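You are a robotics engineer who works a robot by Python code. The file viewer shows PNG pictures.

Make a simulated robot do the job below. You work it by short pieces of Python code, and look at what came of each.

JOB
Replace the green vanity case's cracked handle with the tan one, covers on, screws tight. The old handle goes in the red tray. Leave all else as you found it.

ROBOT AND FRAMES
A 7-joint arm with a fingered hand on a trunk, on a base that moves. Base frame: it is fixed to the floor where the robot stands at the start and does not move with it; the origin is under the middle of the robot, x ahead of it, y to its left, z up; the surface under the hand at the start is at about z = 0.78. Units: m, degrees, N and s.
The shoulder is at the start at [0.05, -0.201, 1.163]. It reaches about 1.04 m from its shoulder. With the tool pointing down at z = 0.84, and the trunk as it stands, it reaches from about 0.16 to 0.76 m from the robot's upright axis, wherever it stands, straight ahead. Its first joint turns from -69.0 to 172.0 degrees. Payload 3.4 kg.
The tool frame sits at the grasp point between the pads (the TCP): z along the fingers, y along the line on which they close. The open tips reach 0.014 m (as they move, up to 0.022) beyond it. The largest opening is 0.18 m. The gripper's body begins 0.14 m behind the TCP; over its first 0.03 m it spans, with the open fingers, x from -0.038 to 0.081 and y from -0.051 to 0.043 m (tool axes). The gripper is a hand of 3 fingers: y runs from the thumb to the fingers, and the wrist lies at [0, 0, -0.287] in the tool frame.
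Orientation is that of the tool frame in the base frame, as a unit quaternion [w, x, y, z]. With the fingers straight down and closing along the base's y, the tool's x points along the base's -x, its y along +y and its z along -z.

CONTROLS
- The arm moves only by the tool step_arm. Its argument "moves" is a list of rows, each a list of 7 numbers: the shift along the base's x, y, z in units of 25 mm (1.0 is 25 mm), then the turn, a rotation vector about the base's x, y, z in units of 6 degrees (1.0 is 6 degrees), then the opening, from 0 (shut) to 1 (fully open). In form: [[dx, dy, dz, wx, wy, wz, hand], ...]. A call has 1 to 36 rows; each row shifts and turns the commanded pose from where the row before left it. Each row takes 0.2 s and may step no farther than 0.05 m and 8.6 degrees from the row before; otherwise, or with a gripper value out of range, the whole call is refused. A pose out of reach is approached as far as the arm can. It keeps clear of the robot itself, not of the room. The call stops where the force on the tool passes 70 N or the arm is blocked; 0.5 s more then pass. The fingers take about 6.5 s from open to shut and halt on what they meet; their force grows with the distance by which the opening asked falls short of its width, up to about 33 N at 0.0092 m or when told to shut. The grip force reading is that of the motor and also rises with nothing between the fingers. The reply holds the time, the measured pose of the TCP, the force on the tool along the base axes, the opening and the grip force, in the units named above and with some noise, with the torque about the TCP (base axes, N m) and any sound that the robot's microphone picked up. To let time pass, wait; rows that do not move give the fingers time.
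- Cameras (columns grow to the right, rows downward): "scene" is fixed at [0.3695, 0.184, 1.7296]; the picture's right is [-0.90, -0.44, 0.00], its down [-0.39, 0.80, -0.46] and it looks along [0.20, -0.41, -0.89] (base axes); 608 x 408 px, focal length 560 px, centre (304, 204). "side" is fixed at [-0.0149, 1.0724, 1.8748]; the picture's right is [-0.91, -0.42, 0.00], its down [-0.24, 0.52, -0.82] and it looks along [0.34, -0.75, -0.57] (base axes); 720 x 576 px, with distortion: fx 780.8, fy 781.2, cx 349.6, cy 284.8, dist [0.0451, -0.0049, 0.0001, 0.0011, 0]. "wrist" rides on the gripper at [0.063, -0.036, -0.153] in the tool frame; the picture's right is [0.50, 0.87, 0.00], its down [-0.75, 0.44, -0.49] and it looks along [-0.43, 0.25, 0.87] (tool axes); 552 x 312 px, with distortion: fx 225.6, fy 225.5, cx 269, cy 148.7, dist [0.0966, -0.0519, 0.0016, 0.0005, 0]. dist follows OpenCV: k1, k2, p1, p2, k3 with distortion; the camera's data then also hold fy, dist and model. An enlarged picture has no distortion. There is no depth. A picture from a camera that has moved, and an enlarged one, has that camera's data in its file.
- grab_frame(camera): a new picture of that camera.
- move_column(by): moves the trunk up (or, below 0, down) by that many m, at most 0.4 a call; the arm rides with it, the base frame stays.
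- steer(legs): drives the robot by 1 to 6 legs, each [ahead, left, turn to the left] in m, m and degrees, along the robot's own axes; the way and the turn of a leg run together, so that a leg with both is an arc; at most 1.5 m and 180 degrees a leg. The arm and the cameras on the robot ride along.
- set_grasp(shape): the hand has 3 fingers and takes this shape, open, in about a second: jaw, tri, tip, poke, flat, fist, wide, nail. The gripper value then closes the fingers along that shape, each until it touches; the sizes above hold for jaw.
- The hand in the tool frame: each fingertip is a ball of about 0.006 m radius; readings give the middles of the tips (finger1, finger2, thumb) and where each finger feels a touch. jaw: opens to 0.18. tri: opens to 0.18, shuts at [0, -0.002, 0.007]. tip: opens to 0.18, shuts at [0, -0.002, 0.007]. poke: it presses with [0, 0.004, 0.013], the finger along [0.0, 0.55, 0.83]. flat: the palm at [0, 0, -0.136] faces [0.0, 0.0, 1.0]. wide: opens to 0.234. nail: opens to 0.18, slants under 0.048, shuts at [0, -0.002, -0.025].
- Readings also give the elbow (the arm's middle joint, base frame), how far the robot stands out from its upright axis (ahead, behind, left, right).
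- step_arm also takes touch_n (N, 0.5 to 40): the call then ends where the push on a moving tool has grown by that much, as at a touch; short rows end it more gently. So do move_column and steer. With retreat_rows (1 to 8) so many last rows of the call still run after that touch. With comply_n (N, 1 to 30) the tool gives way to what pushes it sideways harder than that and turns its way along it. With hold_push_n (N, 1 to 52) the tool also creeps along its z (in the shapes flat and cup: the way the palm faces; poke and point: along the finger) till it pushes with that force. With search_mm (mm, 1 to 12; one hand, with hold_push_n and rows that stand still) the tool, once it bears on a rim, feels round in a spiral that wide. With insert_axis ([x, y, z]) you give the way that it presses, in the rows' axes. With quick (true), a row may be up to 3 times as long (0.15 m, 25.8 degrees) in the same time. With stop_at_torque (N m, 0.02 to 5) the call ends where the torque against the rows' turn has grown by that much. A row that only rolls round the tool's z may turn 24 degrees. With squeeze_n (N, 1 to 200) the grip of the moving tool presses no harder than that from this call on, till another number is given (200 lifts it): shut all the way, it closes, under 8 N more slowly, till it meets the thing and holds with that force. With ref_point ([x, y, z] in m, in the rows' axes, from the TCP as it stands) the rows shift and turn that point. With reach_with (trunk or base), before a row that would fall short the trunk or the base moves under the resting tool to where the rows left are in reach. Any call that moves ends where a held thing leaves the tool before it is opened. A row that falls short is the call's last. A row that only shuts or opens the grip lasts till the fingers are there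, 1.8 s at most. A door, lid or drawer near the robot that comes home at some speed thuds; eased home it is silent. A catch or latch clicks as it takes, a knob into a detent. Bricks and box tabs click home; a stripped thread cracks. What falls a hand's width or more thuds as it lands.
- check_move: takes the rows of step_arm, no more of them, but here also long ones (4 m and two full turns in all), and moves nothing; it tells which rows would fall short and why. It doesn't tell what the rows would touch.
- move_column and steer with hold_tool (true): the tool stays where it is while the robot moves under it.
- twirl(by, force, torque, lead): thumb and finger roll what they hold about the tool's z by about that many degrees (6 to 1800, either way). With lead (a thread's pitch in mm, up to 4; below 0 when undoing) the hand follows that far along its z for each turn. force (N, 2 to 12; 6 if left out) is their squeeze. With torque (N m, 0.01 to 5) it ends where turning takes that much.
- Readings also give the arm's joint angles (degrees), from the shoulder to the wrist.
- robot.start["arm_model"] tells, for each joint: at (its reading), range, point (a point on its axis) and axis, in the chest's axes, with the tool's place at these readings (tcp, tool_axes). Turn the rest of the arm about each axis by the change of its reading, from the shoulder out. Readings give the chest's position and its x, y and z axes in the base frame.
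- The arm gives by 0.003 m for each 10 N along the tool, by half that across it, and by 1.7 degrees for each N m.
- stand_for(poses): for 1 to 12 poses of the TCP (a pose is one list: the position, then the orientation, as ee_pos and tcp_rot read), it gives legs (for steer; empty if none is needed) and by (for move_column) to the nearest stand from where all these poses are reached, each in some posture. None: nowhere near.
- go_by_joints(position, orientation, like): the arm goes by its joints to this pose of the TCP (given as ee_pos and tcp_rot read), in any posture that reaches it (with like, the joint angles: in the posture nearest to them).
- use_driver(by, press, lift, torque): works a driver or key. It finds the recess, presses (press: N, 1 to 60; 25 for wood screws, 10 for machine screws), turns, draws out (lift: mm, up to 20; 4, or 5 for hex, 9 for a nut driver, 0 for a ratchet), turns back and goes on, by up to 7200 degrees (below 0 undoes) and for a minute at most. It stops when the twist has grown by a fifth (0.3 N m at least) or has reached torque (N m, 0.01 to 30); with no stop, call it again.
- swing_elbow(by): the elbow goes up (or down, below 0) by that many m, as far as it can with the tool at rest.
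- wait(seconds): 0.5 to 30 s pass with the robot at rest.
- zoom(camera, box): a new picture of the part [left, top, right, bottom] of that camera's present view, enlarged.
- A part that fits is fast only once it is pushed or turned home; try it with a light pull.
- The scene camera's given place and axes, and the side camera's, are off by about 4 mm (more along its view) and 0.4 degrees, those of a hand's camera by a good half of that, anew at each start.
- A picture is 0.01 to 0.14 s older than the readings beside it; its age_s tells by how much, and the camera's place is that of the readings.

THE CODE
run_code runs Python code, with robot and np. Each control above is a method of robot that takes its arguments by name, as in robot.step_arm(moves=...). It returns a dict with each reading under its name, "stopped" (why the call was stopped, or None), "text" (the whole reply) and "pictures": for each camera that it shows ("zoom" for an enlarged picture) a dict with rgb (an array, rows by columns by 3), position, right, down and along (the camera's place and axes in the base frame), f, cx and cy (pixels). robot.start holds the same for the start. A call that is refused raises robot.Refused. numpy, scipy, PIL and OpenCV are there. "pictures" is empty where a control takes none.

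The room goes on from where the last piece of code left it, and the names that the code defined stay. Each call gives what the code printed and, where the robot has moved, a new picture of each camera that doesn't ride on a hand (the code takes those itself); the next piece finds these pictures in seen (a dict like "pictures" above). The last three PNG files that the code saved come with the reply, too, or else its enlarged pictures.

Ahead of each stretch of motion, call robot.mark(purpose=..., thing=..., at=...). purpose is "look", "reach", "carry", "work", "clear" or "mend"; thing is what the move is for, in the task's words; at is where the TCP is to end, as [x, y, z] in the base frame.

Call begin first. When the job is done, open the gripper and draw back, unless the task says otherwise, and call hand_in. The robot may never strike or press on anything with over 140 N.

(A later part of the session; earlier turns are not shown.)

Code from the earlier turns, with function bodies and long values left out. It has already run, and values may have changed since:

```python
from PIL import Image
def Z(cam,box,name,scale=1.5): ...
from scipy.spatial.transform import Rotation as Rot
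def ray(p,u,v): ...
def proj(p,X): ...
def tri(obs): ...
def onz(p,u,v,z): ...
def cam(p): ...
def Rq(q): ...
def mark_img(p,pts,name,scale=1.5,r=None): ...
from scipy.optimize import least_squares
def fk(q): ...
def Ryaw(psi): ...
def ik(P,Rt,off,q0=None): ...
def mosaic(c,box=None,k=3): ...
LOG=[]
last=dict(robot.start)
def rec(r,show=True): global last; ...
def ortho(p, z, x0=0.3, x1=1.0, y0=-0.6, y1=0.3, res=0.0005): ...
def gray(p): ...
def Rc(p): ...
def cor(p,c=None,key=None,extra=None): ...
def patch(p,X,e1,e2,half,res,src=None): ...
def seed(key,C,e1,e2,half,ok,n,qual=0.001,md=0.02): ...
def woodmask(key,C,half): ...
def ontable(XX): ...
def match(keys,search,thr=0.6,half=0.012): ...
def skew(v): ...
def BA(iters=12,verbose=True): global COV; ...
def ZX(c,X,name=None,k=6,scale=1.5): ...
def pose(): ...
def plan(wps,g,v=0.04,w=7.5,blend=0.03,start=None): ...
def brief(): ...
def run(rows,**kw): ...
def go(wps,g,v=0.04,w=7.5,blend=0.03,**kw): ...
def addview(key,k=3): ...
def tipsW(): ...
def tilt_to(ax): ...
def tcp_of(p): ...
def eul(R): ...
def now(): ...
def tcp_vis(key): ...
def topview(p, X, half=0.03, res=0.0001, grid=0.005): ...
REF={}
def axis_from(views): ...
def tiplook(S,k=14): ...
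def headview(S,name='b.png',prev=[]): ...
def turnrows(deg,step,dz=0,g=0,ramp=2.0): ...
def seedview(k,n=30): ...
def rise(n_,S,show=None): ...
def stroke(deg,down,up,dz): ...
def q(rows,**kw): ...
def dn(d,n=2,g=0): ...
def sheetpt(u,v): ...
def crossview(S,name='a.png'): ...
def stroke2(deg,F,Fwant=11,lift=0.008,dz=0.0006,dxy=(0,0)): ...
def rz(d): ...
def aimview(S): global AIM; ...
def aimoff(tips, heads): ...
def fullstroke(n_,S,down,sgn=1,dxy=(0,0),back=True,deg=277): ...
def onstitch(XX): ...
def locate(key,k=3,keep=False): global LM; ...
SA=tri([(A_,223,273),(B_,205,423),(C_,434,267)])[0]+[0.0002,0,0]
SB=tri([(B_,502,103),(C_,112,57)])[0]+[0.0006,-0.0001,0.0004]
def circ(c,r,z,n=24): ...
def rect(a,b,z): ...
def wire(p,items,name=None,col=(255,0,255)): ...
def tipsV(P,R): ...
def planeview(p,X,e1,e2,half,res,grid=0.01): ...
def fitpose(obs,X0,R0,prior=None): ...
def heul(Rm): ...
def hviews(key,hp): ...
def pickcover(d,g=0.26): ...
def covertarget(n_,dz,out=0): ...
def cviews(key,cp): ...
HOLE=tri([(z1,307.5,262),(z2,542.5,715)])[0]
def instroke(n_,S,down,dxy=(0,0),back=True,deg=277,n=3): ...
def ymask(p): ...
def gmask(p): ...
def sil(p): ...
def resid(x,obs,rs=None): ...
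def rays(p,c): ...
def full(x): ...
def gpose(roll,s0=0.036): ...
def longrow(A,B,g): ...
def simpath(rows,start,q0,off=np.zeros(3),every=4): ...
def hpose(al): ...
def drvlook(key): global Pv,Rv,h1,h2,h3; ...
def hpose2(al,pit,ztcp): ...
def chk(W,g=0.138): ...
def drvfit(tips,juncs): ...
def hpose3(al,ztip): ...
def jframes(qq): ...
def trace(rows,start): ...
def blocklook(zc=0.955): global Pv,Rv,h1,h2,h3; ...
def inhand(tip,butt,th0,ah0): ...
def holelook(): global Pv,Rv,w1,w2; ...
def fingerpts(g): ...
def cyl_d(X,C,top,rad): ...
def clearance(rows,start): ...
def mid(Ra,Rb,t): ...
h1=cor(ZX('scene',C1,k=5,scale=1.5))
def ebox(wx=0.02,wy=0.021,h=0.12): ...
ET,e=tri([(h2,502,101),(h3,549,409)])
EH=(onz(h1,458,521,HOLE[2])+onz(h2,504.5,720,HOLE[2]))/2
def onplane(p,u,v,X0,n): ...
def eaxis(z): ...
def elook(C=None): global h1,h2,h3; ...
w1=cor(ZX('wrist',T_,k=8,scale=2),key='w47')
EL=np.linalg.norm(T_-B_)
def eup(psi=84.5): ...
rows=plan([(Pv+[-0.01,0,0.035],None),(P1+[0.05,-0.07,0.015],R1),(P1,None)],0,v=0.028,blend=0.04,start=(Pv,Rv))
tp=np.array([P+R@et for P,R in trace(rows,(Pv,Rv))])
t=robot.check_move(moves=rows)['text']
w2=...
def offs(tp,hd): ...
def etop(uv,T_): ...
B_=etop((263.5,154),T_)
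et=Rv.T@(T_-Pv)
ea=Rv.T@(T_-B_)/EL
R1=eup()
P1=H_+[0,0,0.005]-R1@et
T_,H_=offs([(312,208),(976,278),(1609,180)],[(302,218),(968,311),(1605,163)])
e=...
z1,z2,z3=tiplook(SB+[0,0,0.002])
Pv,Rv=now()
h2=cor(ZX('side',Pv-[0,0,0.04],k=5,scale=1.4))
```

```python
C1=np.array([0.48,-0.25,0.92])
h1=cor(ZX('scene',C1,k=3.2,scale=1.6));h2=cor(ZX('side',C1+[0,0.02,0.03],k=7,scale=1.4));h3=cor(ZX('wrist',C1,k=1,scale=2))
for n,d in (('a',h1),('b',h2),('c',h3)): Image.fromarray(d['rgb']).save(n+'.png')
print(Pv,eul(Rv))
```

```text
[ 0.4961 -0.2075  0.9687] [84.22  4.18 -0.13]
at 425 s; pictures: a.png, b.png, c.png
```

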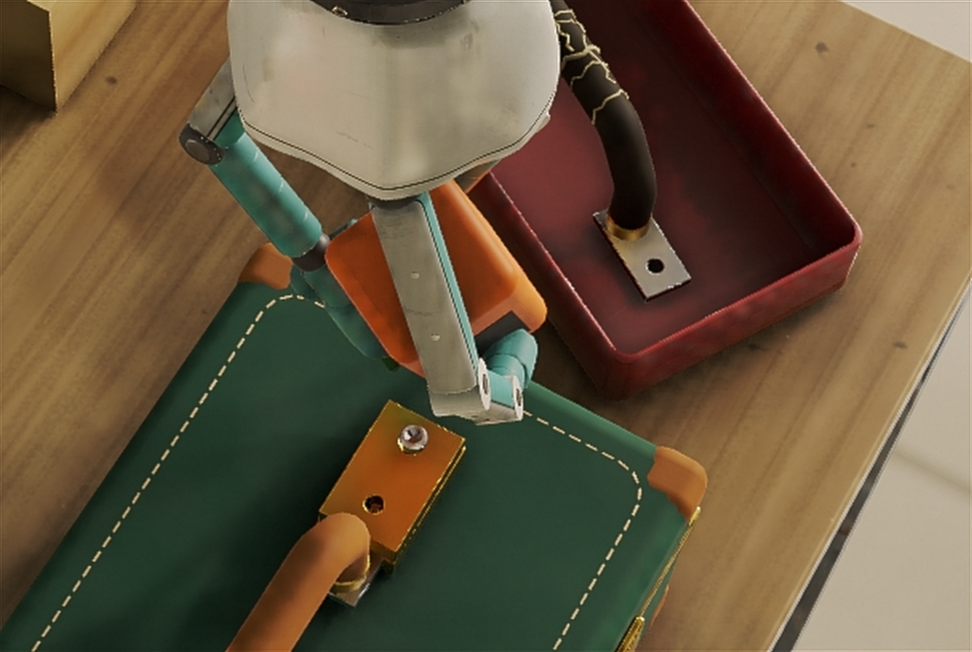

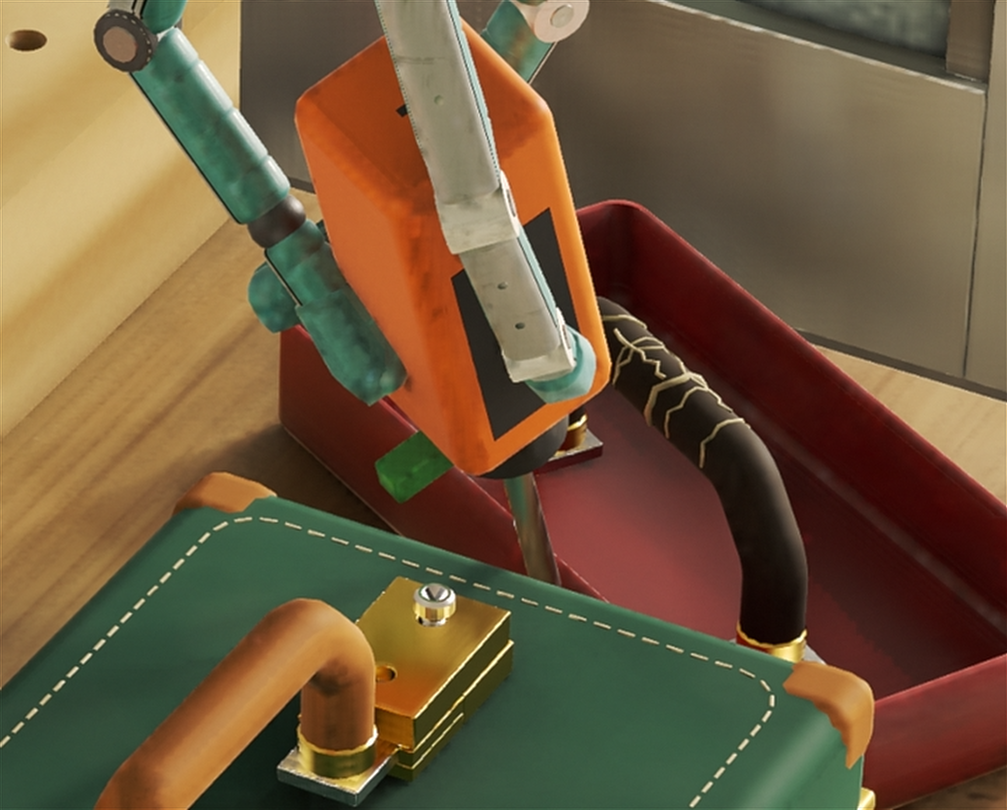

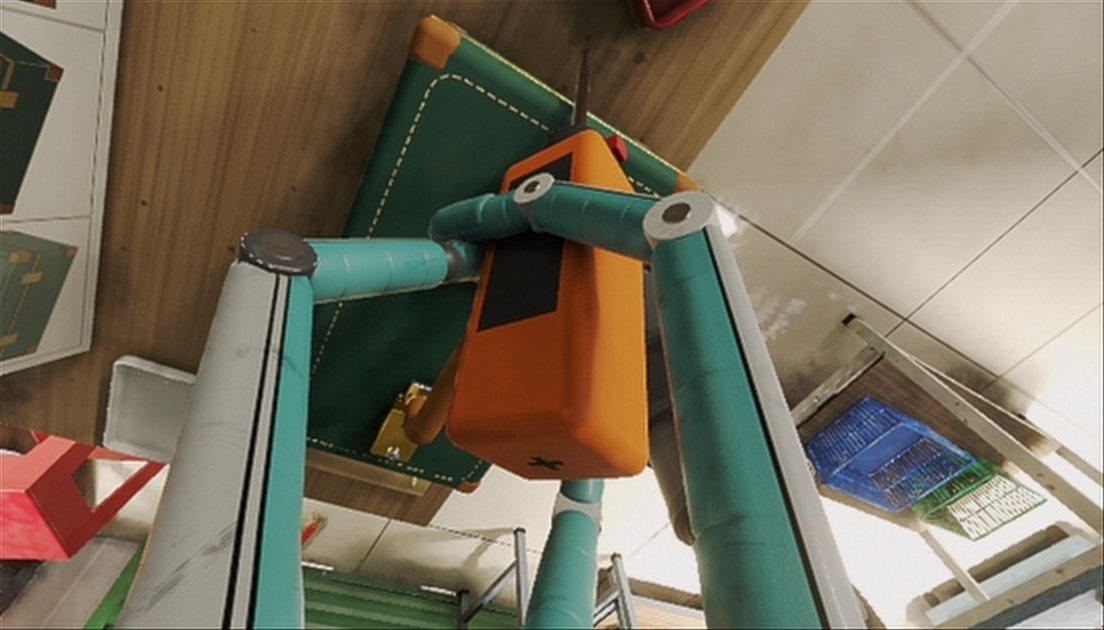

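```python
def efit(obs,X0,R0):
    def res(x):
        R=Rot.from_rotvec(x[3:]).as_matrix()@R0;X=X0+x[:3];out=[]
        for p,m,uv in obs:
            o,d=ray(p,*uv);out+=list(np.cross(X+R@(np.array(m)/1000)-o,d)*1000)
        return out
    r=least_squares(res,np.zeros(6),x_scale=[.001]*3+[.01]*3);R=Rot.from_rotvec(r.x[3:]).as_matrix()@R0;X=X0+r.x[:3]
    print('res mm',np.linalg.norm(r.fun.reshape(-1,3),axis=1).round(1));return X,R
obs=[(h3,(13,-21,-30),(478,331)),(h3,(-13,-21,-30),(556,309)),(h3,(-13,-21,-94),(571,153)),(h3,(13,-21,-94),(513,178)),(h3,(0,0,0),(545,463)),(h3,(0,0,-222),(587,46)),
     (h2,(13,21,-30),(452,277)),(h2,(-13,21,-30),(549,208)),(h2,(13,21,-94),(495,440))]
Pv,Rv=now()
XE,RDr=efit(obs,Pv+[0,0,0.06],rz(50));print(XE,RDr,'tip',XE-RDr[:,2]*0.222)
RH=Rv.T@RDr;et=Rv.T@(XE-RDr[:,2]*0.222-Pv);ea=-RH[:,2];print(et,ea)
for yaw in (-5.5,10):
    R1=rz(yaw)@RH.T;P1=EH+[0,0,0.02]-R1@et;print(yaw,P1,eul(R1),R1[:,2],'wrist',P1-0.287*R1[:,2])
    W=[(Pv,Rv),(Pv+[0,0,0.07],Rv),(P1,R1),(P1-[0,0,0.087],R1)];print(chk(W,0))
    Pe=P1-[0,0,0.087]
    for g in (0.2,0.45,0.6): print(g,cyl_d(Pe+fingerpts(g)@R1.T,HOLE,0.975,0.016)-0.008)
    print([(Pe+R1@np.array(t)).round(3) for t in last['fingertips']])
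```

```text
res mm [0.2 0.1 1.1 1.3 0.5 0.1 0.3 0.3 0.1]
[ 0.4876 -0.1925  1.0462] [[ 0.519  -0.8547  0.0065]
 [ 0.768   0.4697  0.4355]
 [-0.3752 -0.2211  0.9002]] tip [ 0.4861 -0.2892  0.8463]
[ 0.0811 -0.0072  0.123 ] [ 0.4252 -0.1026  0.8993]
-5.5 [ 0.7325 -0.478   1.0144] [ 23.91 -21.1   15.43] [ 0.3601  0.2483 -0.8993] wrist [ 0.6292 -0.5493  1.2725]
every row is in reach
0.2 0.0390503601156182
0.45 0.03555952696479223
0.6 0.036672027297167294
[array([ 0.74 , -0.51 ,  0.933]), array([ 0.708, -0.455,  0.926]), array([ 0.735, -0.483,  0.927])]
10 [ 0.7315 -0.4721  1.0144] [ 39.48 -16.3   20.46] [ 0.2806  0.3355 -0.8993] wrist [ 0.651  -0.5684  1.2725]
every row is in reach
0.2 0.026306819944842005
0.45 0.01690482541506613
0.6 0.015558331098989922
[array([ 0.747, -0.501,  0.933]), array([ 0.702, -0.456,  0.926]), array([ 0.735, -0.476,  0.927])]
at 425 s; pictures: scene, side
```

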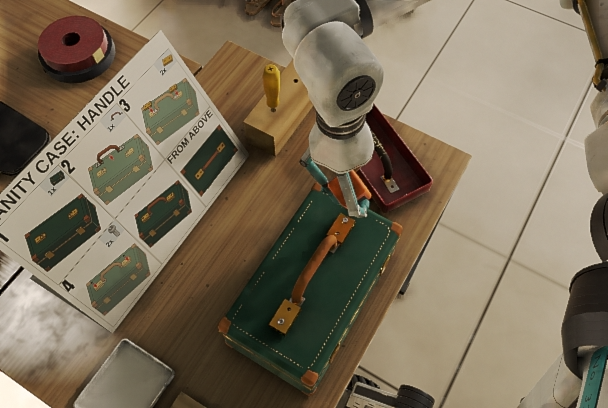

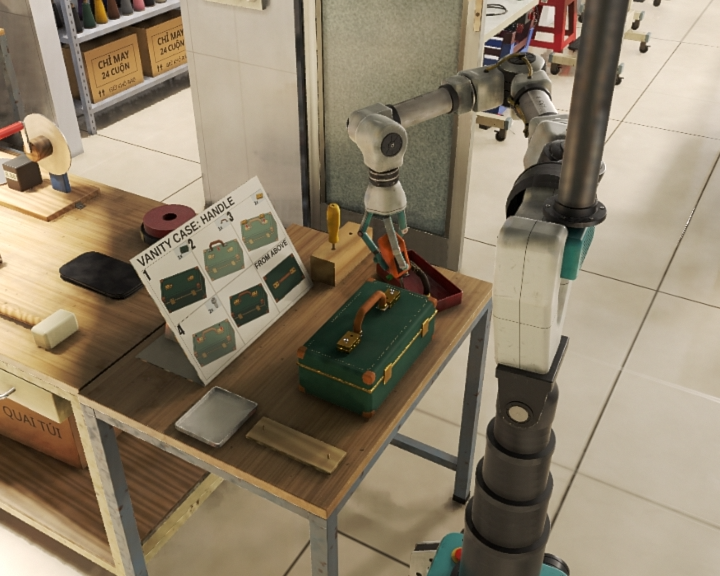

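```python
R1=rz(-5.5)@RH.T;P1=EH+[0,0,0.018]-R1@et
Ra=mid(Rv,R1,0.15);Rb=mid(Rv,R1,0.85)
rows=plan([(np.array([0.505,-0.31,0.888])-Ra@et,Ra),(np.array([0.645,-0.462,0.882])-Rb@et,Rb),(P1,R1)],0,v=0.022,w=5,blend=0.04,start=(Pv,Rv))
tr=trace(rows,(Pv,Rv));print(np.array([P+R@et for P,R in tr]).round(3).tolist())
print('body-yellow',min(cyl_d(np.vstack([P+R@(et-ea*s) for s in np.linspace(0,0.2,10)]),HOLE,0.975,0.016) for P,R in tr),'fingers',min(cyl_d(P+fingerpts(0.4)@R.T,HOLE,0.975,0.016) for P,R in tr))
t=robot.check_move(moves=rows)['text'];print(t[:100])
if t.startswith('every'):
    robot.mark(purpose="mend",thing="electric screwdriver back to its block",at=[float(x) for x in P1-[0,0,0.085]])
    q(rows);print(last['fingertips'],last['gripper_force'],last.get('touch'),last['joint angles'])
def ehole():
    global Pv,Rv,h1,h2,h3
    Pv,Rv=now();C1=EH+[0,0,0.085]
    h1=cor(ZX('scene',C1-[0,0,0.02],k=4.5,scale=1.6));h2=cor(ZX('side',C1+[0,0,0.02],k=5.5,scale=1.4));h3=cor(ZX('wrist',Pv+Rv@(et-ea*0.13),k=1.2,scale=2))
    for n,d in (('a',h1),('b',h2),('c',h3)): mark_img(d,[Pv+Rv@(et+RH@(np.array(m)+[0,0,222])/1000) for m in ((0,0,0),(0,0,-222),(13,21,-30),(13,21,-94),(13,-21,-30),(-13,-21,-30))],n+'.png',scale=1)
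ehole()
```

```text
[[0.488, -0.292, 0.852], [0.493, -0.297, 0.863], [0.5, -0.305, 0.876], [0.509, -0.316, 0.884], [0.518, -0.328, 0.887], [0.528, -0.34, 0.886], [0.538, -0.353, 0.885], [0.549, -0.365, 0.884], [0.56, -0.378, 0.884], [0.571, -0.39, 0.883], [0.583, -0.402, 0.883], [0.595, -0.414, 0.882], [0.607, -0.426, 0.882], [0.62, -0.438, 0.882], [0.633, -0.45, 0.881], [0.649, -0.46, 0.88], [0.668, -0.467, 0.876], [0.687, -0.473, 0.872], [0.703, -0.477, 0.868], [0.71, -0.479, 0.867]]
body-yellow 0.06627844579009487 fingers 0.05750968524180924
every row is in reach
fingertips at the last pose, as now bent (base frame): [[0.739, -0.508, 1.019]
430.0 [ 0.7328 -0.4777  1.0129] [ 23.86 -21.27  15.22] F [-0.5, -0.2, -3.3] T [-0.02, -0.08, -0.01] gap 0.0209 []
[[0.0013, -0.0315, -0.0103], [0.0146, 0.0307, -0.0015], [-0.0001, -0.0055, 0.0003]] 32.9 [[0.0322, -0.0036, -0.0308], [0.0161, 0.029, -0.003], [0.0027, -0.0076, -0.0072]] [99.9, 78.5, -102.7, 72.4, -69.4, 66.9, 58.4]
at 430 s; pictures: scene, side, a.png, b.png, c.png
```

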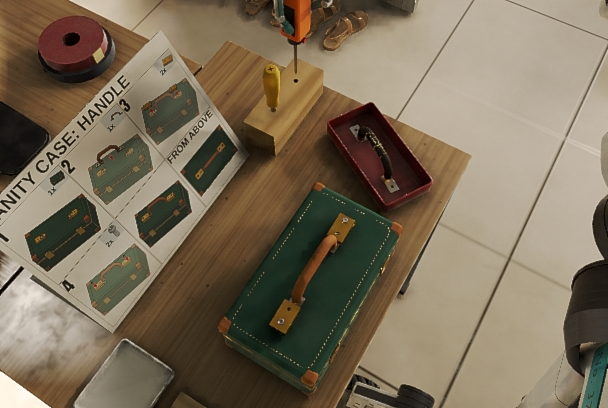

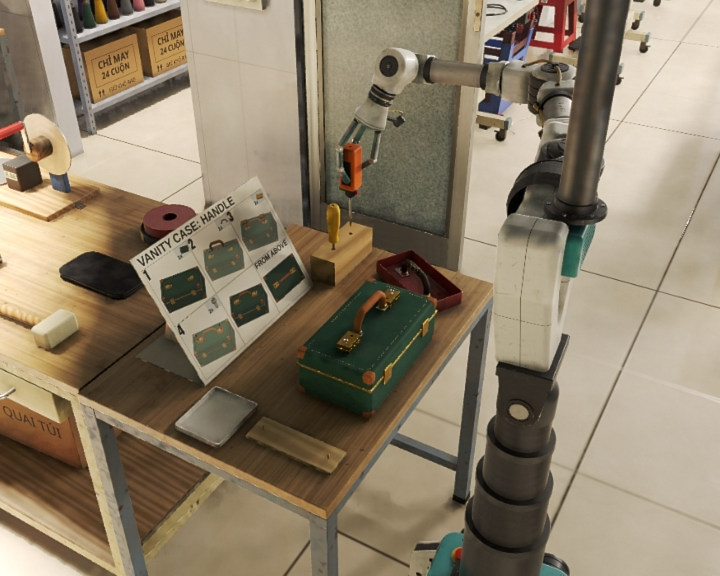

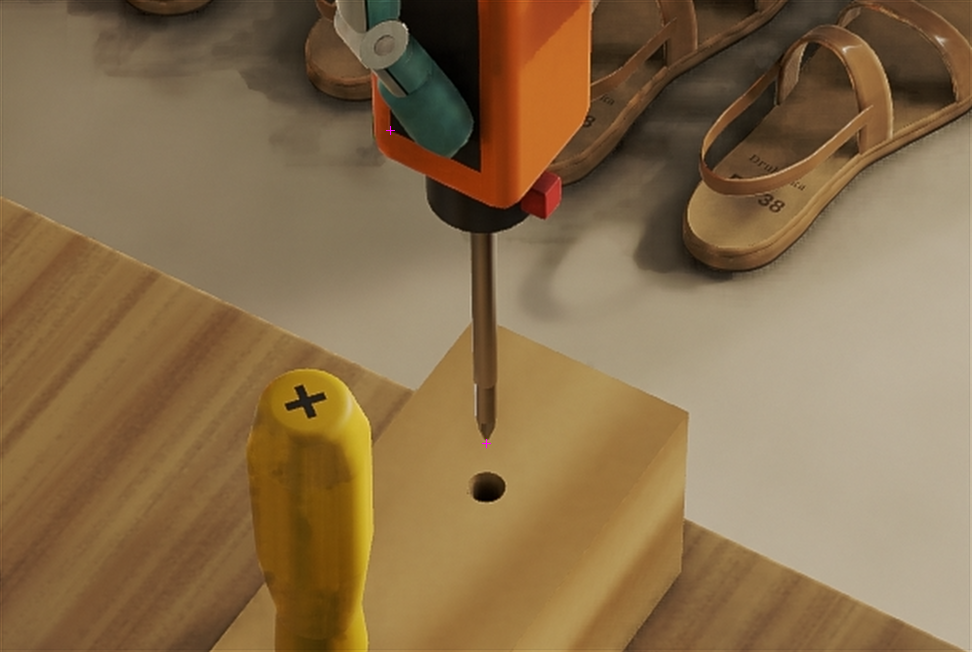

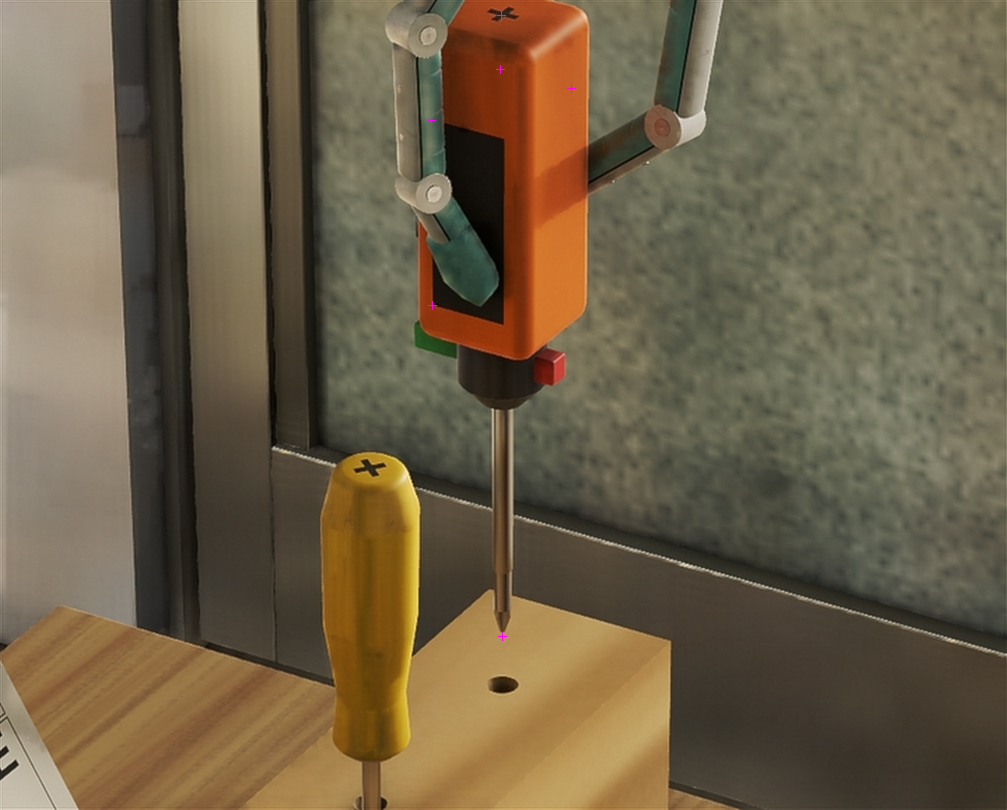

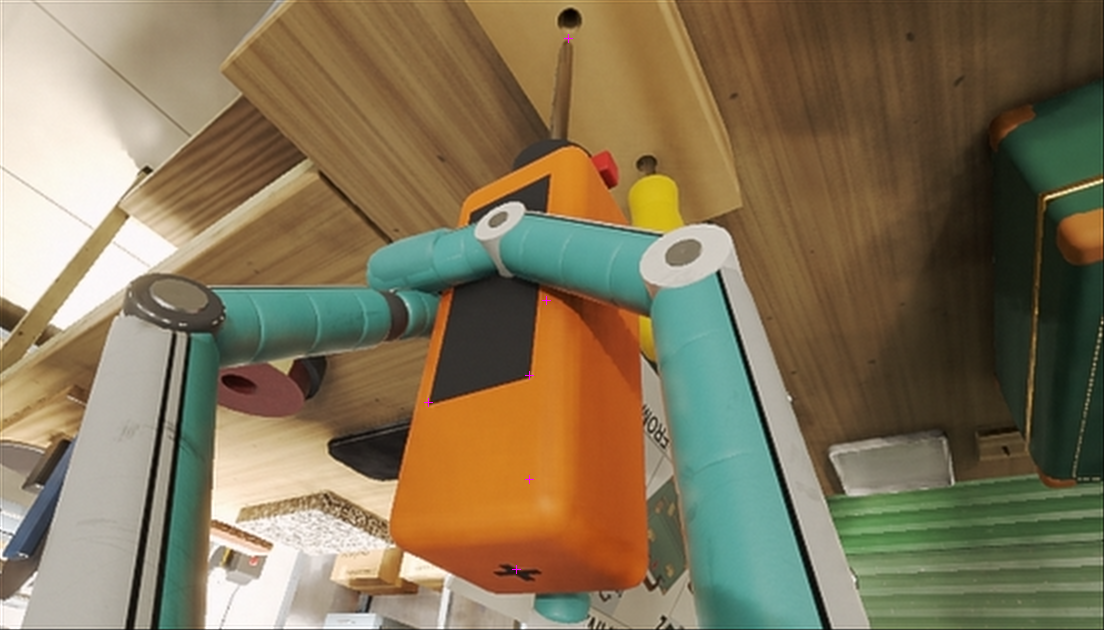

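```python
for l in LOG:
    t=l.get('time_s')
    if t and (10<t<31 or 264<t<283 or 351<t<360) and 'fingertips' in l:
        print(t,l['ee_pos'],'F',l['contact_force'],'T',l['torque'],'J7',round(l['joint angles'][6]),'gap',l['finger_gap'],(np.array(l['fingertips'])*1000).round(1).tolist(),None if not l.get('touch') else (np.array(l['touch'])*1000).round(1).tolist(),(l['stopped'] or '')[:50])
top=et-ea*0.222
print('touch in driver frame',[((RH.T@(np.array(t)-top))*1000).round(1) for t in last['touch']]);print('tips',[((RH.T@(np.array(t)-top))*1000).round(1) for t in last['fingertips']]);print(RH)
print([ (k,type(v)) for k,v in robot.start.items()]);print(robot.start['text'])
```

```text
11.1 [0.7191, -0.3925, 0.9346] F [-0.7, -0.7, -0.5] T [-0.02, 0.07, 0.01] J7 16 gap 0.0239 [[14.9, 8.7, 7.8], [-12.8, 8.6, 6.6], [-0.8, -15.1, 5.3]] [[13.0, 8.9, 7.1], [-11.3, 8.5, 7.0], [0.3, -12.2, 4.5]] 
14.9 [0.485, -0.2061, 1.0783] F [0.0, 0.0, -0.4] T [0.01, 0.0, 0.01] J7 63 gap 0.0239 [[14.9, 8.7, 7.8], [-13.6, 7.9, 7.5], [-0.8, -15.1, 5.3]] [[12.0, 8.2, 6.7], [-10.2, 7.4, 6.8], [0.1, -11.8, 5.6]] 
16.3 [0.4809, -0.2072, 1.0625] F [0.1, -0.5, -1.3] T [-0.02, 0.02, 0.0] J7 62 gap 0.0243 [[14.9, 8.7, 7.8], [-12.9, 8.4, 6.8], [-0.8, -15.1, 5.3]] [[13.0, 8.7, 7.4], [-11.0, 6.7, 6.2], [0.7, -11.7, 6.1]] 
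16.3 [0.4809, -0.2072, 1.0625] F [1.0, -0.5, -1.2] T [-0.02, 0.02, 0.04] J7 62 gap 0.0243 [[14.9, 8.7, 7.8], [-12.9, 8.4, 6.8], [-0.8, -15.1, 5.3]] [[13.4, 8.1, 6.0], [-11.3, 7.0, 6.6], [-0.3, -11.7, 5.9]] fingers can't tell where a hand driver's tip is: r
17.6 [0.4791, -0.2063, 1.0542] F [0.4, -0.2, 10.8] T [0.0, -0.03, 0.03] J7 62 gap 0.0246 [[14.8, 9.1, 6.4], [-13.9, 8.8, 5.9], [-0.8, -15.1, 5.3]] [[11.9, 8.1, 6.5], [-10.9, 7.1, 5.7], [0.1, -11.7, 6.2]] 
19.7 [0.4817, -0.212, 1.0551] F [-1.6, -0.1, 8.1] T [0.06, -0.03, 0.01] J7 16 gap 0.0243 [[14.8, 9.1, 6.4], [-14.2, 7.9, 5.6], [-0.6, -15.1, 5.9]] [[12.6, 6.6, 6.2], [-10.8, 6.8, 5.9], [0.3, -13.5, 5.9]] 
24.2 [0.4941, -0.2039, 1.0554] F [-0.2, -0.3, 7.6] T [-0.06, 0.09, 0.01] J7 -133 gap 0.025 [[14.7, 7.7, 5.9], [-14.2, 7.9, 5.6], [0.4, -16.4, 5.9]] [[12.5, 6.4, 5.6], [-11.2, 6.4, 5.2], [0.0, -12.5, 5.6]] 
26.5 [0.4865, -0.2082, 1.0561] F [0.2, 0.0, 8.5] T [-0.01, 0.04, -0.01] J7 -132 gap 0.0247 [[14.7, 7.7, 5.9], [-14.0, 6.8, 6.1], [0.4, -16.4, 5.9]] [[12.6, 6.5, 6.1], [-12.1, 5.7, 5.7], [0.2, -13.7, 6.7]] 
30.2 [0.4873, -0.2087, 1.0596] F [0.9, -0.4, -0.4] T [-0.03, 0.02, -0.02] J7 140 gap 0.0247 [[14.5, 8.2, 6.2], [-14.0, 6.8, 6.1], [0.2, -16.5, 6.2]] [[11.5, 5.7, 6.4], [-12.3, 5.4, 6.2], [-0.4, -13.8, 6.0]] 
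265.3 [0.7173, -0.3949, 0.9366] F [-1.0, -0.5, -0.1] T [0.03, 0.11, -0.05] J7 15 gap 0.0245 [[15.1, 9.7, 6.6], [-14.3, 10.0, 6.1], [-0.6, -13.0, 5.8]] [[12.6, 9.6, 5.6], [-11.7, 7.4, 6.1], [-0.2, -11.4, 5.7]] 
272.4 [0.486, -0.2082, 1.071] F [0.8, -0.3, -0.4] T [0.0, 0.01, -0.02] J7 -119 gap 0.0245 [[15.1, 9.7, 6.6], [-14.3, 10.0, 6.1], [-0.6, -13.0, 5.8]] [[12.4, 8.3, 5.6], [-11.9, 7.8, 6.1], [-0.4, -11.2, 4.8]] 
273.6 [0.4875, -0.2084, 1.0654] F [0.4, -0.5, -0.2] T [-0.01, 0.01, -0.01] J7 -119 gap 0.0244 [[15.1, 9.7, 6.6], [-14.2, 9.4, 5.5], [-0.3, -13.2, 5.9]] [[12.8, 8.9, 6.1], [-12.3, 8.1, 6.1], [-0.2, -11.4, 5.5]] 
274.8 [0.4858, -0.2088, 1.0593] F [-0.4, -0.5, 3.9] T [0.03, 0.04, 0.0] J7 -119 gap 0.0246 [[15.1, 9.7, 6.6], [-14.2, 9.4, 5.5], [-0.3, -13.2, 5.9]] [[12.0, 7.6, 5.8], [-12.3, 8.1, 6.1], [-0.4, -10.7, 5.6]] 
278.4 [0.4863, -0.2083, 1.0588] F [-0.8, 0.3, 7.8] T [0.01, 0.07, 0.0] J7 157 gap 0.0245 [[15.1, 9.7, 6.6], [-14.2, 9.4, 5.5], [-0.3, -13.2, 5.9]] [[13.1, 9.1, 5.9], [-11.6, 7.5, 6.7], [0.1, -11.0, 5.0]] 
282.3 [0.4875, -0.2082, 1.0629] F [-0.4, 0.1, 0.2] T [-0.01, 0.03, -0.04] J7 -119 gap 0.0 [[1.0, -12.1, 5.0], [16.7, 1.5, 1.5], [0.1, 4.9, 4.4]] None stopped in row 16: the held thing left the tool; t
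351.8 [0.7119, -0.4792, 0.9338] F [1.0, 2.2, -1.8] T [0.02, 0.03, -0.01] J7 3 gap 0.0405 [[24.6, 14.2, 6.9], [-22.7, 14.1, 7.5], [0.2, -20.2, 4.7]] [[21.2, 14.0, 7.1], [-19.8, 12.4, 7.3], [0.4, -17.1, 4.4]] 
354.1 [0.7089, -0.4782, 1.0161] F [0.3, 0.5, -3.0] T [0.02, -0.04, 0.01] J7 4 gap 0.0404 [[24.8, 14.6, 7.6], [-22.4, 13.9, 7.3], [0.1, -18.8, 5.2]] [[21.4, 14.5, 7.3], [-19.4, 14.1, 7.1], [0.1, -15.2, 5.1]] 
357.8 [0.4908, -0.2061, 1.0755] F [-0.8, -0.7, -2.9] T [0.0, 0.0, 0.03] J7 59 gap 0.0393 [[24.8, 14.6, 7.6], [-22.4, 13.9, 7.3], [-0.4, -20.5, 5.3]] [[22.0, 14.6, 7.4], [-20.3, 14.3, 6.9], [-0.6, -17.1, 6.3]] 
358.9 [0.4909, -0.2064, 1.0679] F [0.6, 0.3, -3.6] T [0.0, -0.02, 0.0] J7 60 gap 0.0395 [[24.8, 14.6, 7.6], [-22.4, 13.9, 7.3], [0.1, -19.8, 5.6]] [[22.4, 15.6, 6.8], [-19.7, 14.2, 7.5], [0.0, -17.2, 6.4]] 
touch in driver frame [array([-13.1, -21.4, -62.5]), array([ -5.7,  21.3, -77.4]), array([ 20.9,  -7. , -71.6])]
tips [array([ 32.1, -28.3, -70.7]), array([ -4.8,  23.8, -77.9]), array([ 24.7,  -1.9, -77. ])]
[[-0.8199 -0.3835 -0.4252]
 [-0.4646  0.8796  0.1026]
 [ 0.3346  0.2817 -0.8993]]
[('stopped', <class 'NoneType'>), ('text', <class 'str'>), ('time_s', <class 'float'>), ('ee_pos', <class 'list'>), ('tcp_rot', <class 'list'>), ('contact_force', <class 'list'>), ('torque', <class 'list'>), ('finger_gap', <class 'float'>), ('gripper_force', <class 'float'>), ('shape', <class 'str'>), ('fingertips', <class 'list'>), ('joint angles', <class 'list'>), ('elbow', <class 'list'>), ('trunk travel left (down, up)', <class 'list'>), ('robot x, y, heading', <class 'list'>), ('stands out', <class 'list'>), ('chest position', <class 'list'>), ('chest axes', <class 'list'>), ('pictures', <class 'dict'>), ('arm_model', <class 'dict'>)]
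time_s: 0.0
ee_pos: [0.446, -0.0518, 1.0597]
tcp_rot: [-0.001, 0.0, 1.0, 0.001]
contact_force: [-1.1, -0.1, -0.7]
torque: [0.0, -0.01, 0.03]
finger_gap: 0.18
gripper_force: 0.2
shape: jaw
fingertips: [[0.0826, 0.0481, 0.0069], [-0.0835, 0.0483, 0.0065], [0.0004, -0.0963, 0.0064]]
joint angles: [98.6, 29.7, -64.9, 103.1, -81.1, 115.2, 165.9]
elbow: [0.3978, -0.3641, 1.1938]
trunk travel left (down, up): [-0.271, 0.272]
robot x, y, heading: [0.0026, -0.0007, -0.1]
stands out: [0.558, 0.255, 0.238, 0.449]
chest position: [0.0348, -0.0039, 1.1648]
chest axes: [[0.9946, 0.0003, -0.1038], [0.0, 1.0, 0.0033], [0.1038, -0.0033, 0.9946]]
at 430 s; pictures: none, as the robot has not moved
```

```python
for l in LOG:
    if l.get('stopped') and 'fingers can' in l['stopped']: print(l['text'][-500:])
print(set(k for l in LOG for k in l))
print([(l['time_s'],l[k]) for l in LOG for k in l if 'sound' in k or 'heard' in k])
ims=[]
for n_,S in (('B',SB),('A',SA)):
    h=rise(n_,S);S1=S+[0,0,h[0]]
    ims.append(np.hstack([topview(cor(ZX(c,S1,k=20,scale=1)),S1,0.006,0.00003,0) for c in ('scene','side')]+[topview(cor(REF[n_,c]),S,0.006,0.00003,0) for c in ('scene','side') if (n_,c) in REF]))
Image.fromarray(np.vstack(ims)).save('a.png');print(REF.keys())
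```

```text
66], [-0.0003, -0.0117, 0.0059]]
joint angles: [97.8, 70.7, -82.1, 126.5, -80.0, 100.0, 62.2]
elbow: [0.3191, -0.5124, 1.2852]
trunk travel left (down, up): [-0.371, 0.172]
robot x, y, heading: [0.1368, 0.0394, 0.2]
stands out: [0.455, 0.287, 0.259, 0.634]
chest position: [0.1427, 0.0343, 1.2643]
chest axes: [[0.9996, 0.0027, -0.0278], [-0.0026, 1.0, 0.0052], [0.0278, -0.0051, 0.9996]]
turned: 0.0
stopped: fingers can't tell where a hand driver's tip is: roll it with them, or take a power driver
{'contact_force', 'turned', 'text', 'chest position', "joints allow a turn about the tool's z of", 'touch', 'stopped', 'finger_gap', 'stopped in row 5', 'gripper_force', 'stopped in row 4', 'stopped in row 8', 'torque', 'fingertips', 'shape', 'elbow', 'ee_pos', 'trunk travel left (down, up)', 'chest axes', 'time_s', 'robot x, y, heading', 'joint angles', 'mean force', 'tcp_rot', 'stopped in row 16', 'stands out', 'stopped in row 6'}
[]
dict_keys([('A', 'scene'), ('A', 'side'), ('B', 'scene'), ('B', 'side'), ('pinA', 'scene'), ('pinA', 'side'), ('pinB', 'scene'), ('pinB', 'side')])
at 430 s; pictures: a.png
```

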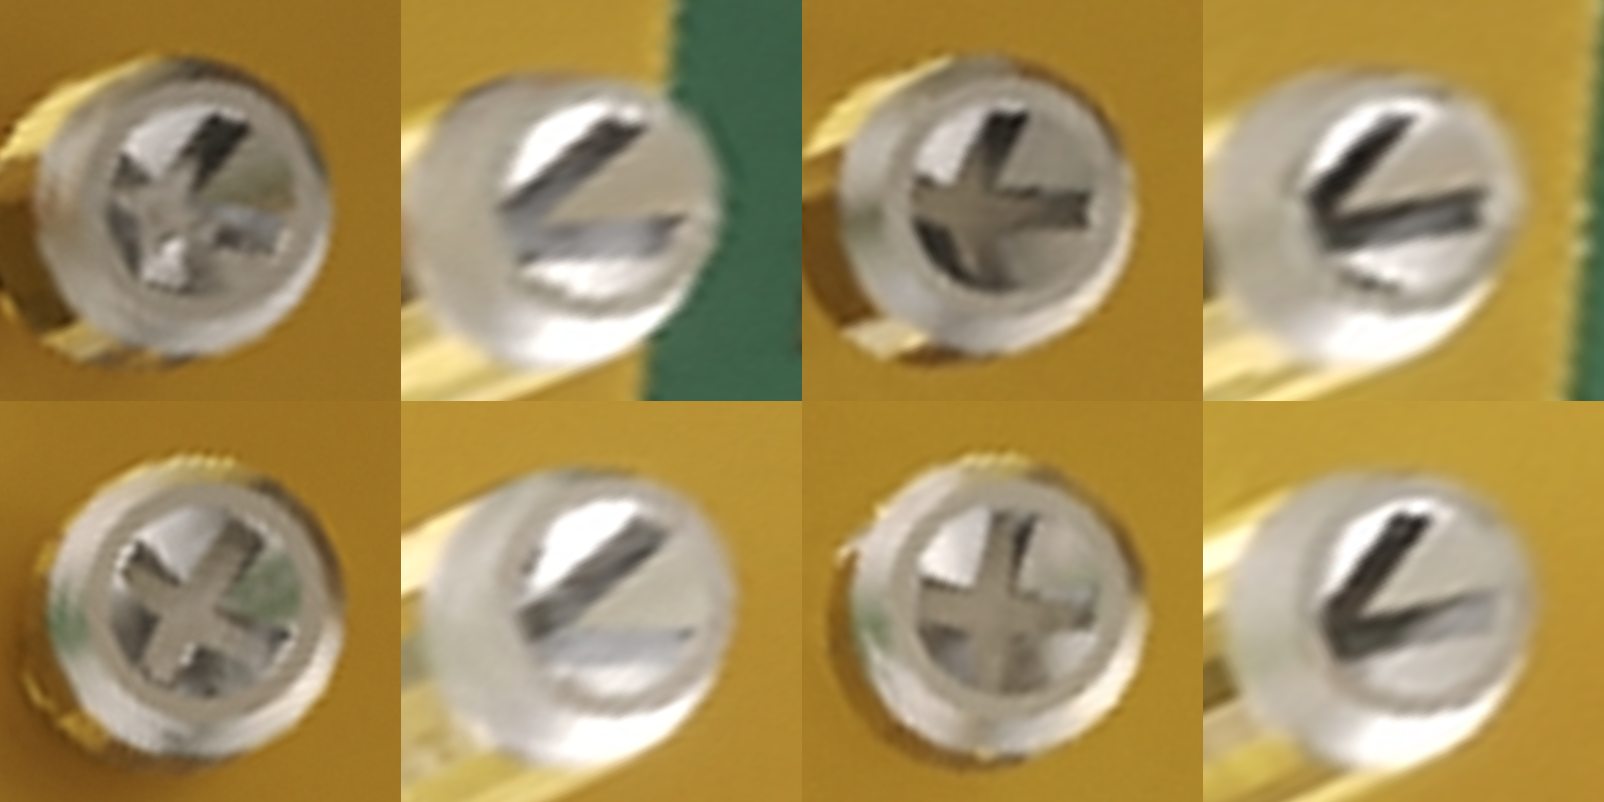

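```python
T_,e=tri([(h1,486,440),(h2,502.5,632),(h3,568,41)]);H_,e2=tri([(h1,487,487),(h2,503,684),(h3,570,19)]);print(T_,e,H_,e2)
d=H_-T_;d[2]=0;print(d,(Pv+Rv@top))
dz=(Pv+Rv@top)[2]-ET[2]
rows=plan([(Pv+d-[0,0,0.014],None),(Pv+d-[0,0,dz],None)],0,v=0.008,blend=0.005,start=(Pv,Rv))
r=q(rows,touch_n=5);print(last['fingertips'],last['gripper_force'])
Pv,Rv=now();print(Pv+Rv@top)
def eblock():
    global Pv,Rv,h1,h2,h3
    Pv,Rv=now();C1=EH+[0,0,0.085]
    h1=cor(ZX('scene',C1,k=4,scale=1.3));h2=cor(ZX('side',C1,k=6,scale=1.2));h3=cor(ZX('wrist',C1,k=1.2,scale=1.7))
    for n,d in (('a',h1),('b',h2),('c',h3)): wire(d,[(ebox(h=0.105),ET,rz(-5.5))],n+'.png')
eblock()
```

```text
[ 0.7112 -0.4788  0.8686] [0.0003 0.0002 0.0002] [ 0.7112 -0.4791  0.8486] [0.0002 0.0002 0.0002]
[ 0.     -0.0003  0.    ] [ 0.7105 -0.4781  1.089 ]
433.9 [ 0.7331 -0.4773  0.9294] [ 23.89 -21.26  15.25] F [0.5, -0.3, -1.6] T [0.0, -0.05, 0.03] gap 0.0209 []
[[0.0013, -0.0315, -0.0103], [0.0146, 0.0307, -0.0015], [-0.0001, -0.0055, 0.0003]] 32.7
[ 0.7107 -0.4777  1.0055]
at 434 s; pictures: scene, side, a.png, b.png, c.png
```

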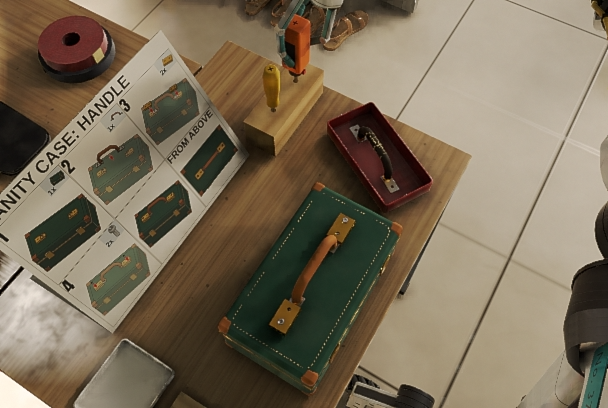

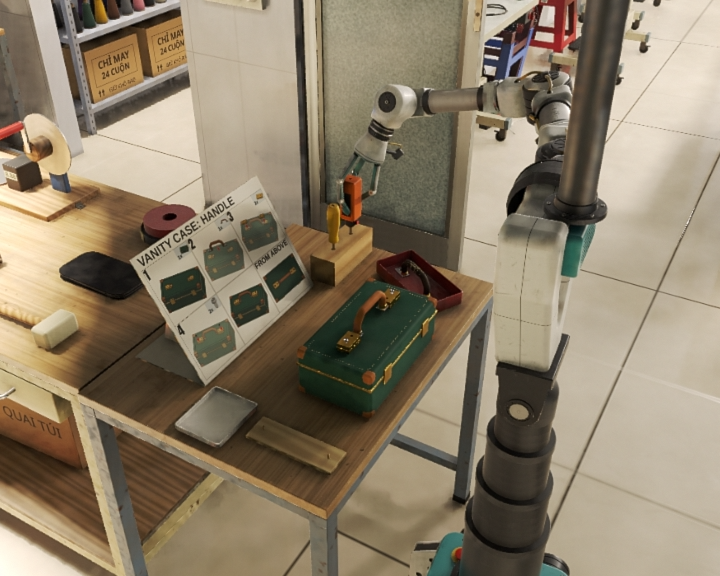

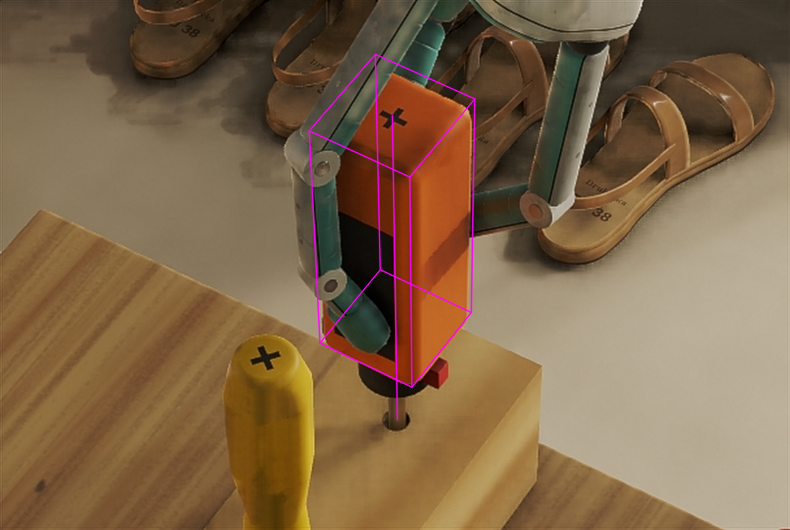

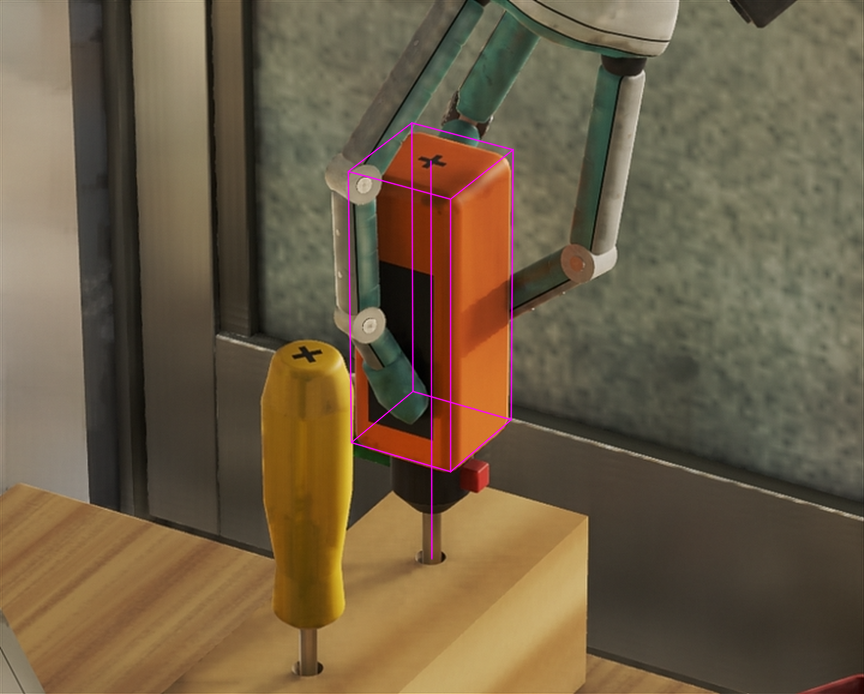

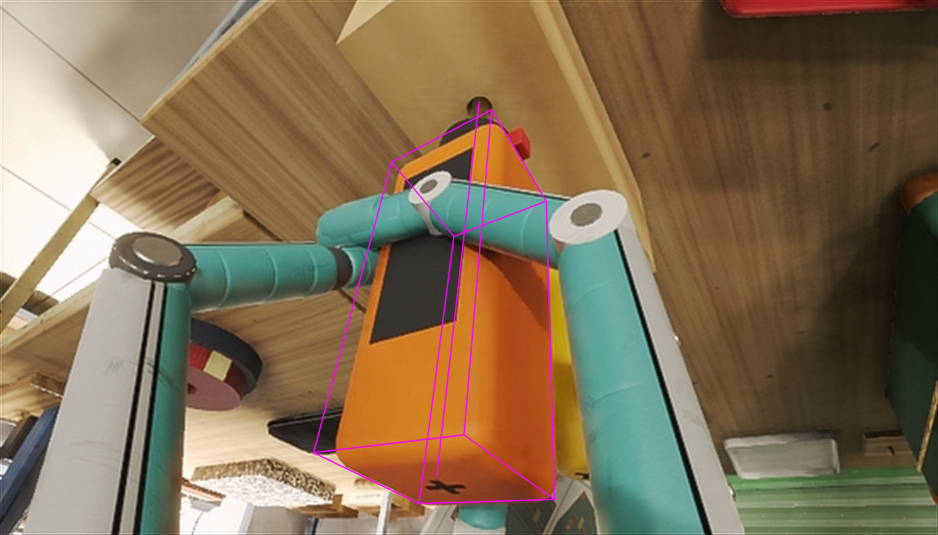

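```python
robot.mark(purpose="clear",thing="electric screwdriver",at=[0.70,-0.47,1.05])
r=q([[0,0,0,0,0,0,0.25]]*2,comply_n=3);print(last['fingertips'],last['gripper_force'],last.get('touch'))
eblock()
```

```text
435.6 [ 0.7299 -0.4796  0.9287] [ 23.81 -20.4   15.06] F [-3.7, -1.0, -0.9] T [-0.04, 0.28, 0.06] gap 0.0542 ['mean force: [-2.36, -2.24, -0.56]']
[[0.0377, 0.0311, 0.0092], [-0.027, 0.013, 0.0079], [0.0005, -0.0293, 0.0075]] 0.0 [[0.0356, 0.0317, 0.013], [-0.0478, 0.0288, -0.0558], None]
at 437 s; pictures: scene, side, a.png, b.png, c.png
```

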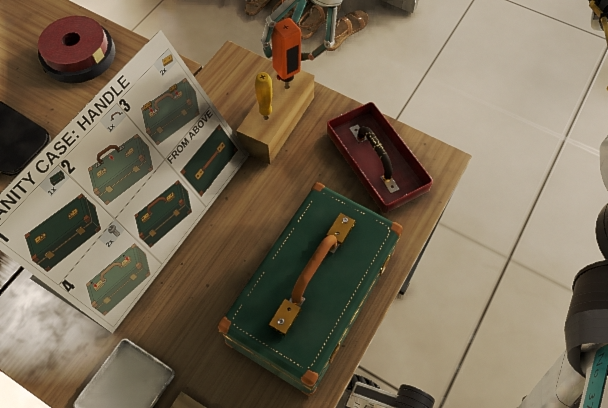

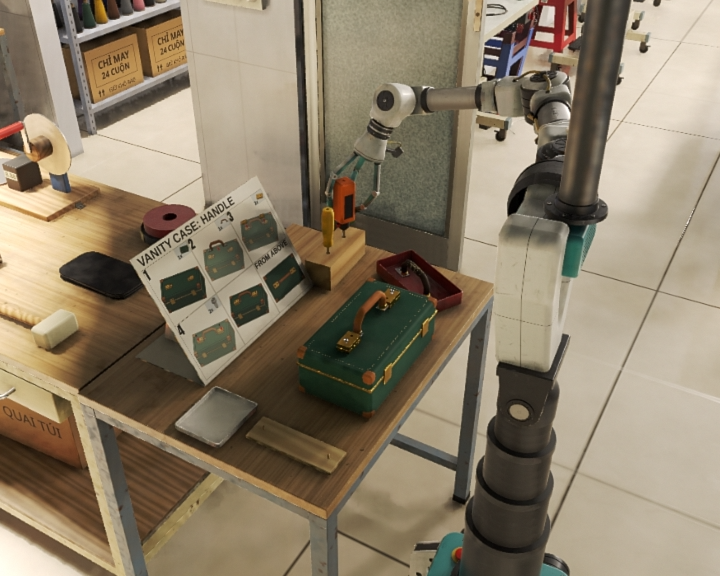

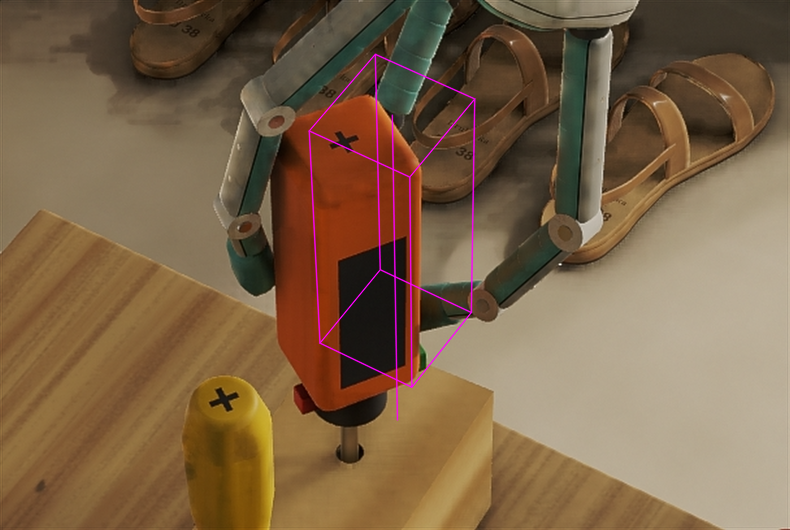

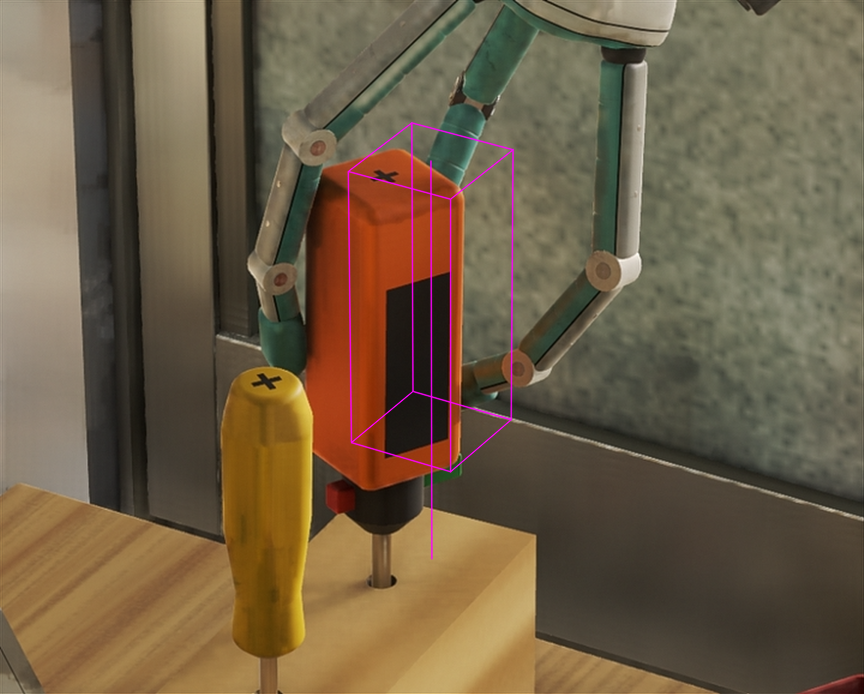

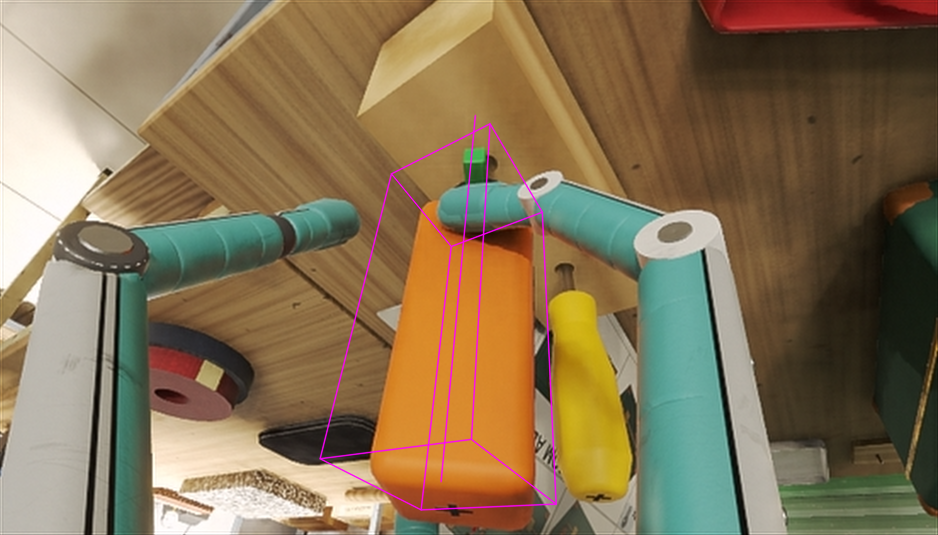

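```python
EH2=(onz(h1,349.5,453,HOLE[2])+onz(h2,382,581,HOLE[2]))/2;print(onz(h1,349.5,453,HOLE[2]),onz(h2,382,581,HOLE[2]),EH2-EH)
ET2,e=tri([(h1,344,140),(h2,385,176),(h3,453,510)]);print(ET2,e)
def diffpic(cam):
    a0=robot.start['pictures'][cam]['rgb'].astype(np.float32);a1=robot.grab_frame(camera=cam)['pictures'][cam]['rgb'].astype(np.float32)
    g0,g1=a0.mean(2),a1.mean(2);return np.clip(np.dstack([g0,g1,g1])*1.3,0,255).astype(np.uint8)
Image.fromarray(diffpic('scene')).resize((1216,816),Image.LANCZOS).save('a.png')
b1=cor(ZX('scene',np.array([0.73,-0.38,0.84]),k=4,scale=1.6));b2=cor(ZX('side',np.array([0.73,-0.38,0.84]),k=6,scale=1.4))
Image.fromarray(b1['rgb']).save('b.png');Image.fromarray(b2['rgb']).save('c.png')
```

```text
[ 0.72   -0.4563  0.8486] [ 0.7198 -0.4568  0.8486] [0.0095 0.0221 0.    ]
[ 0.7204 -0.462   1.0051] [0.0003 0.0005 0.0006]
at 437 s; pictures: a.png, b.png, c.png
```

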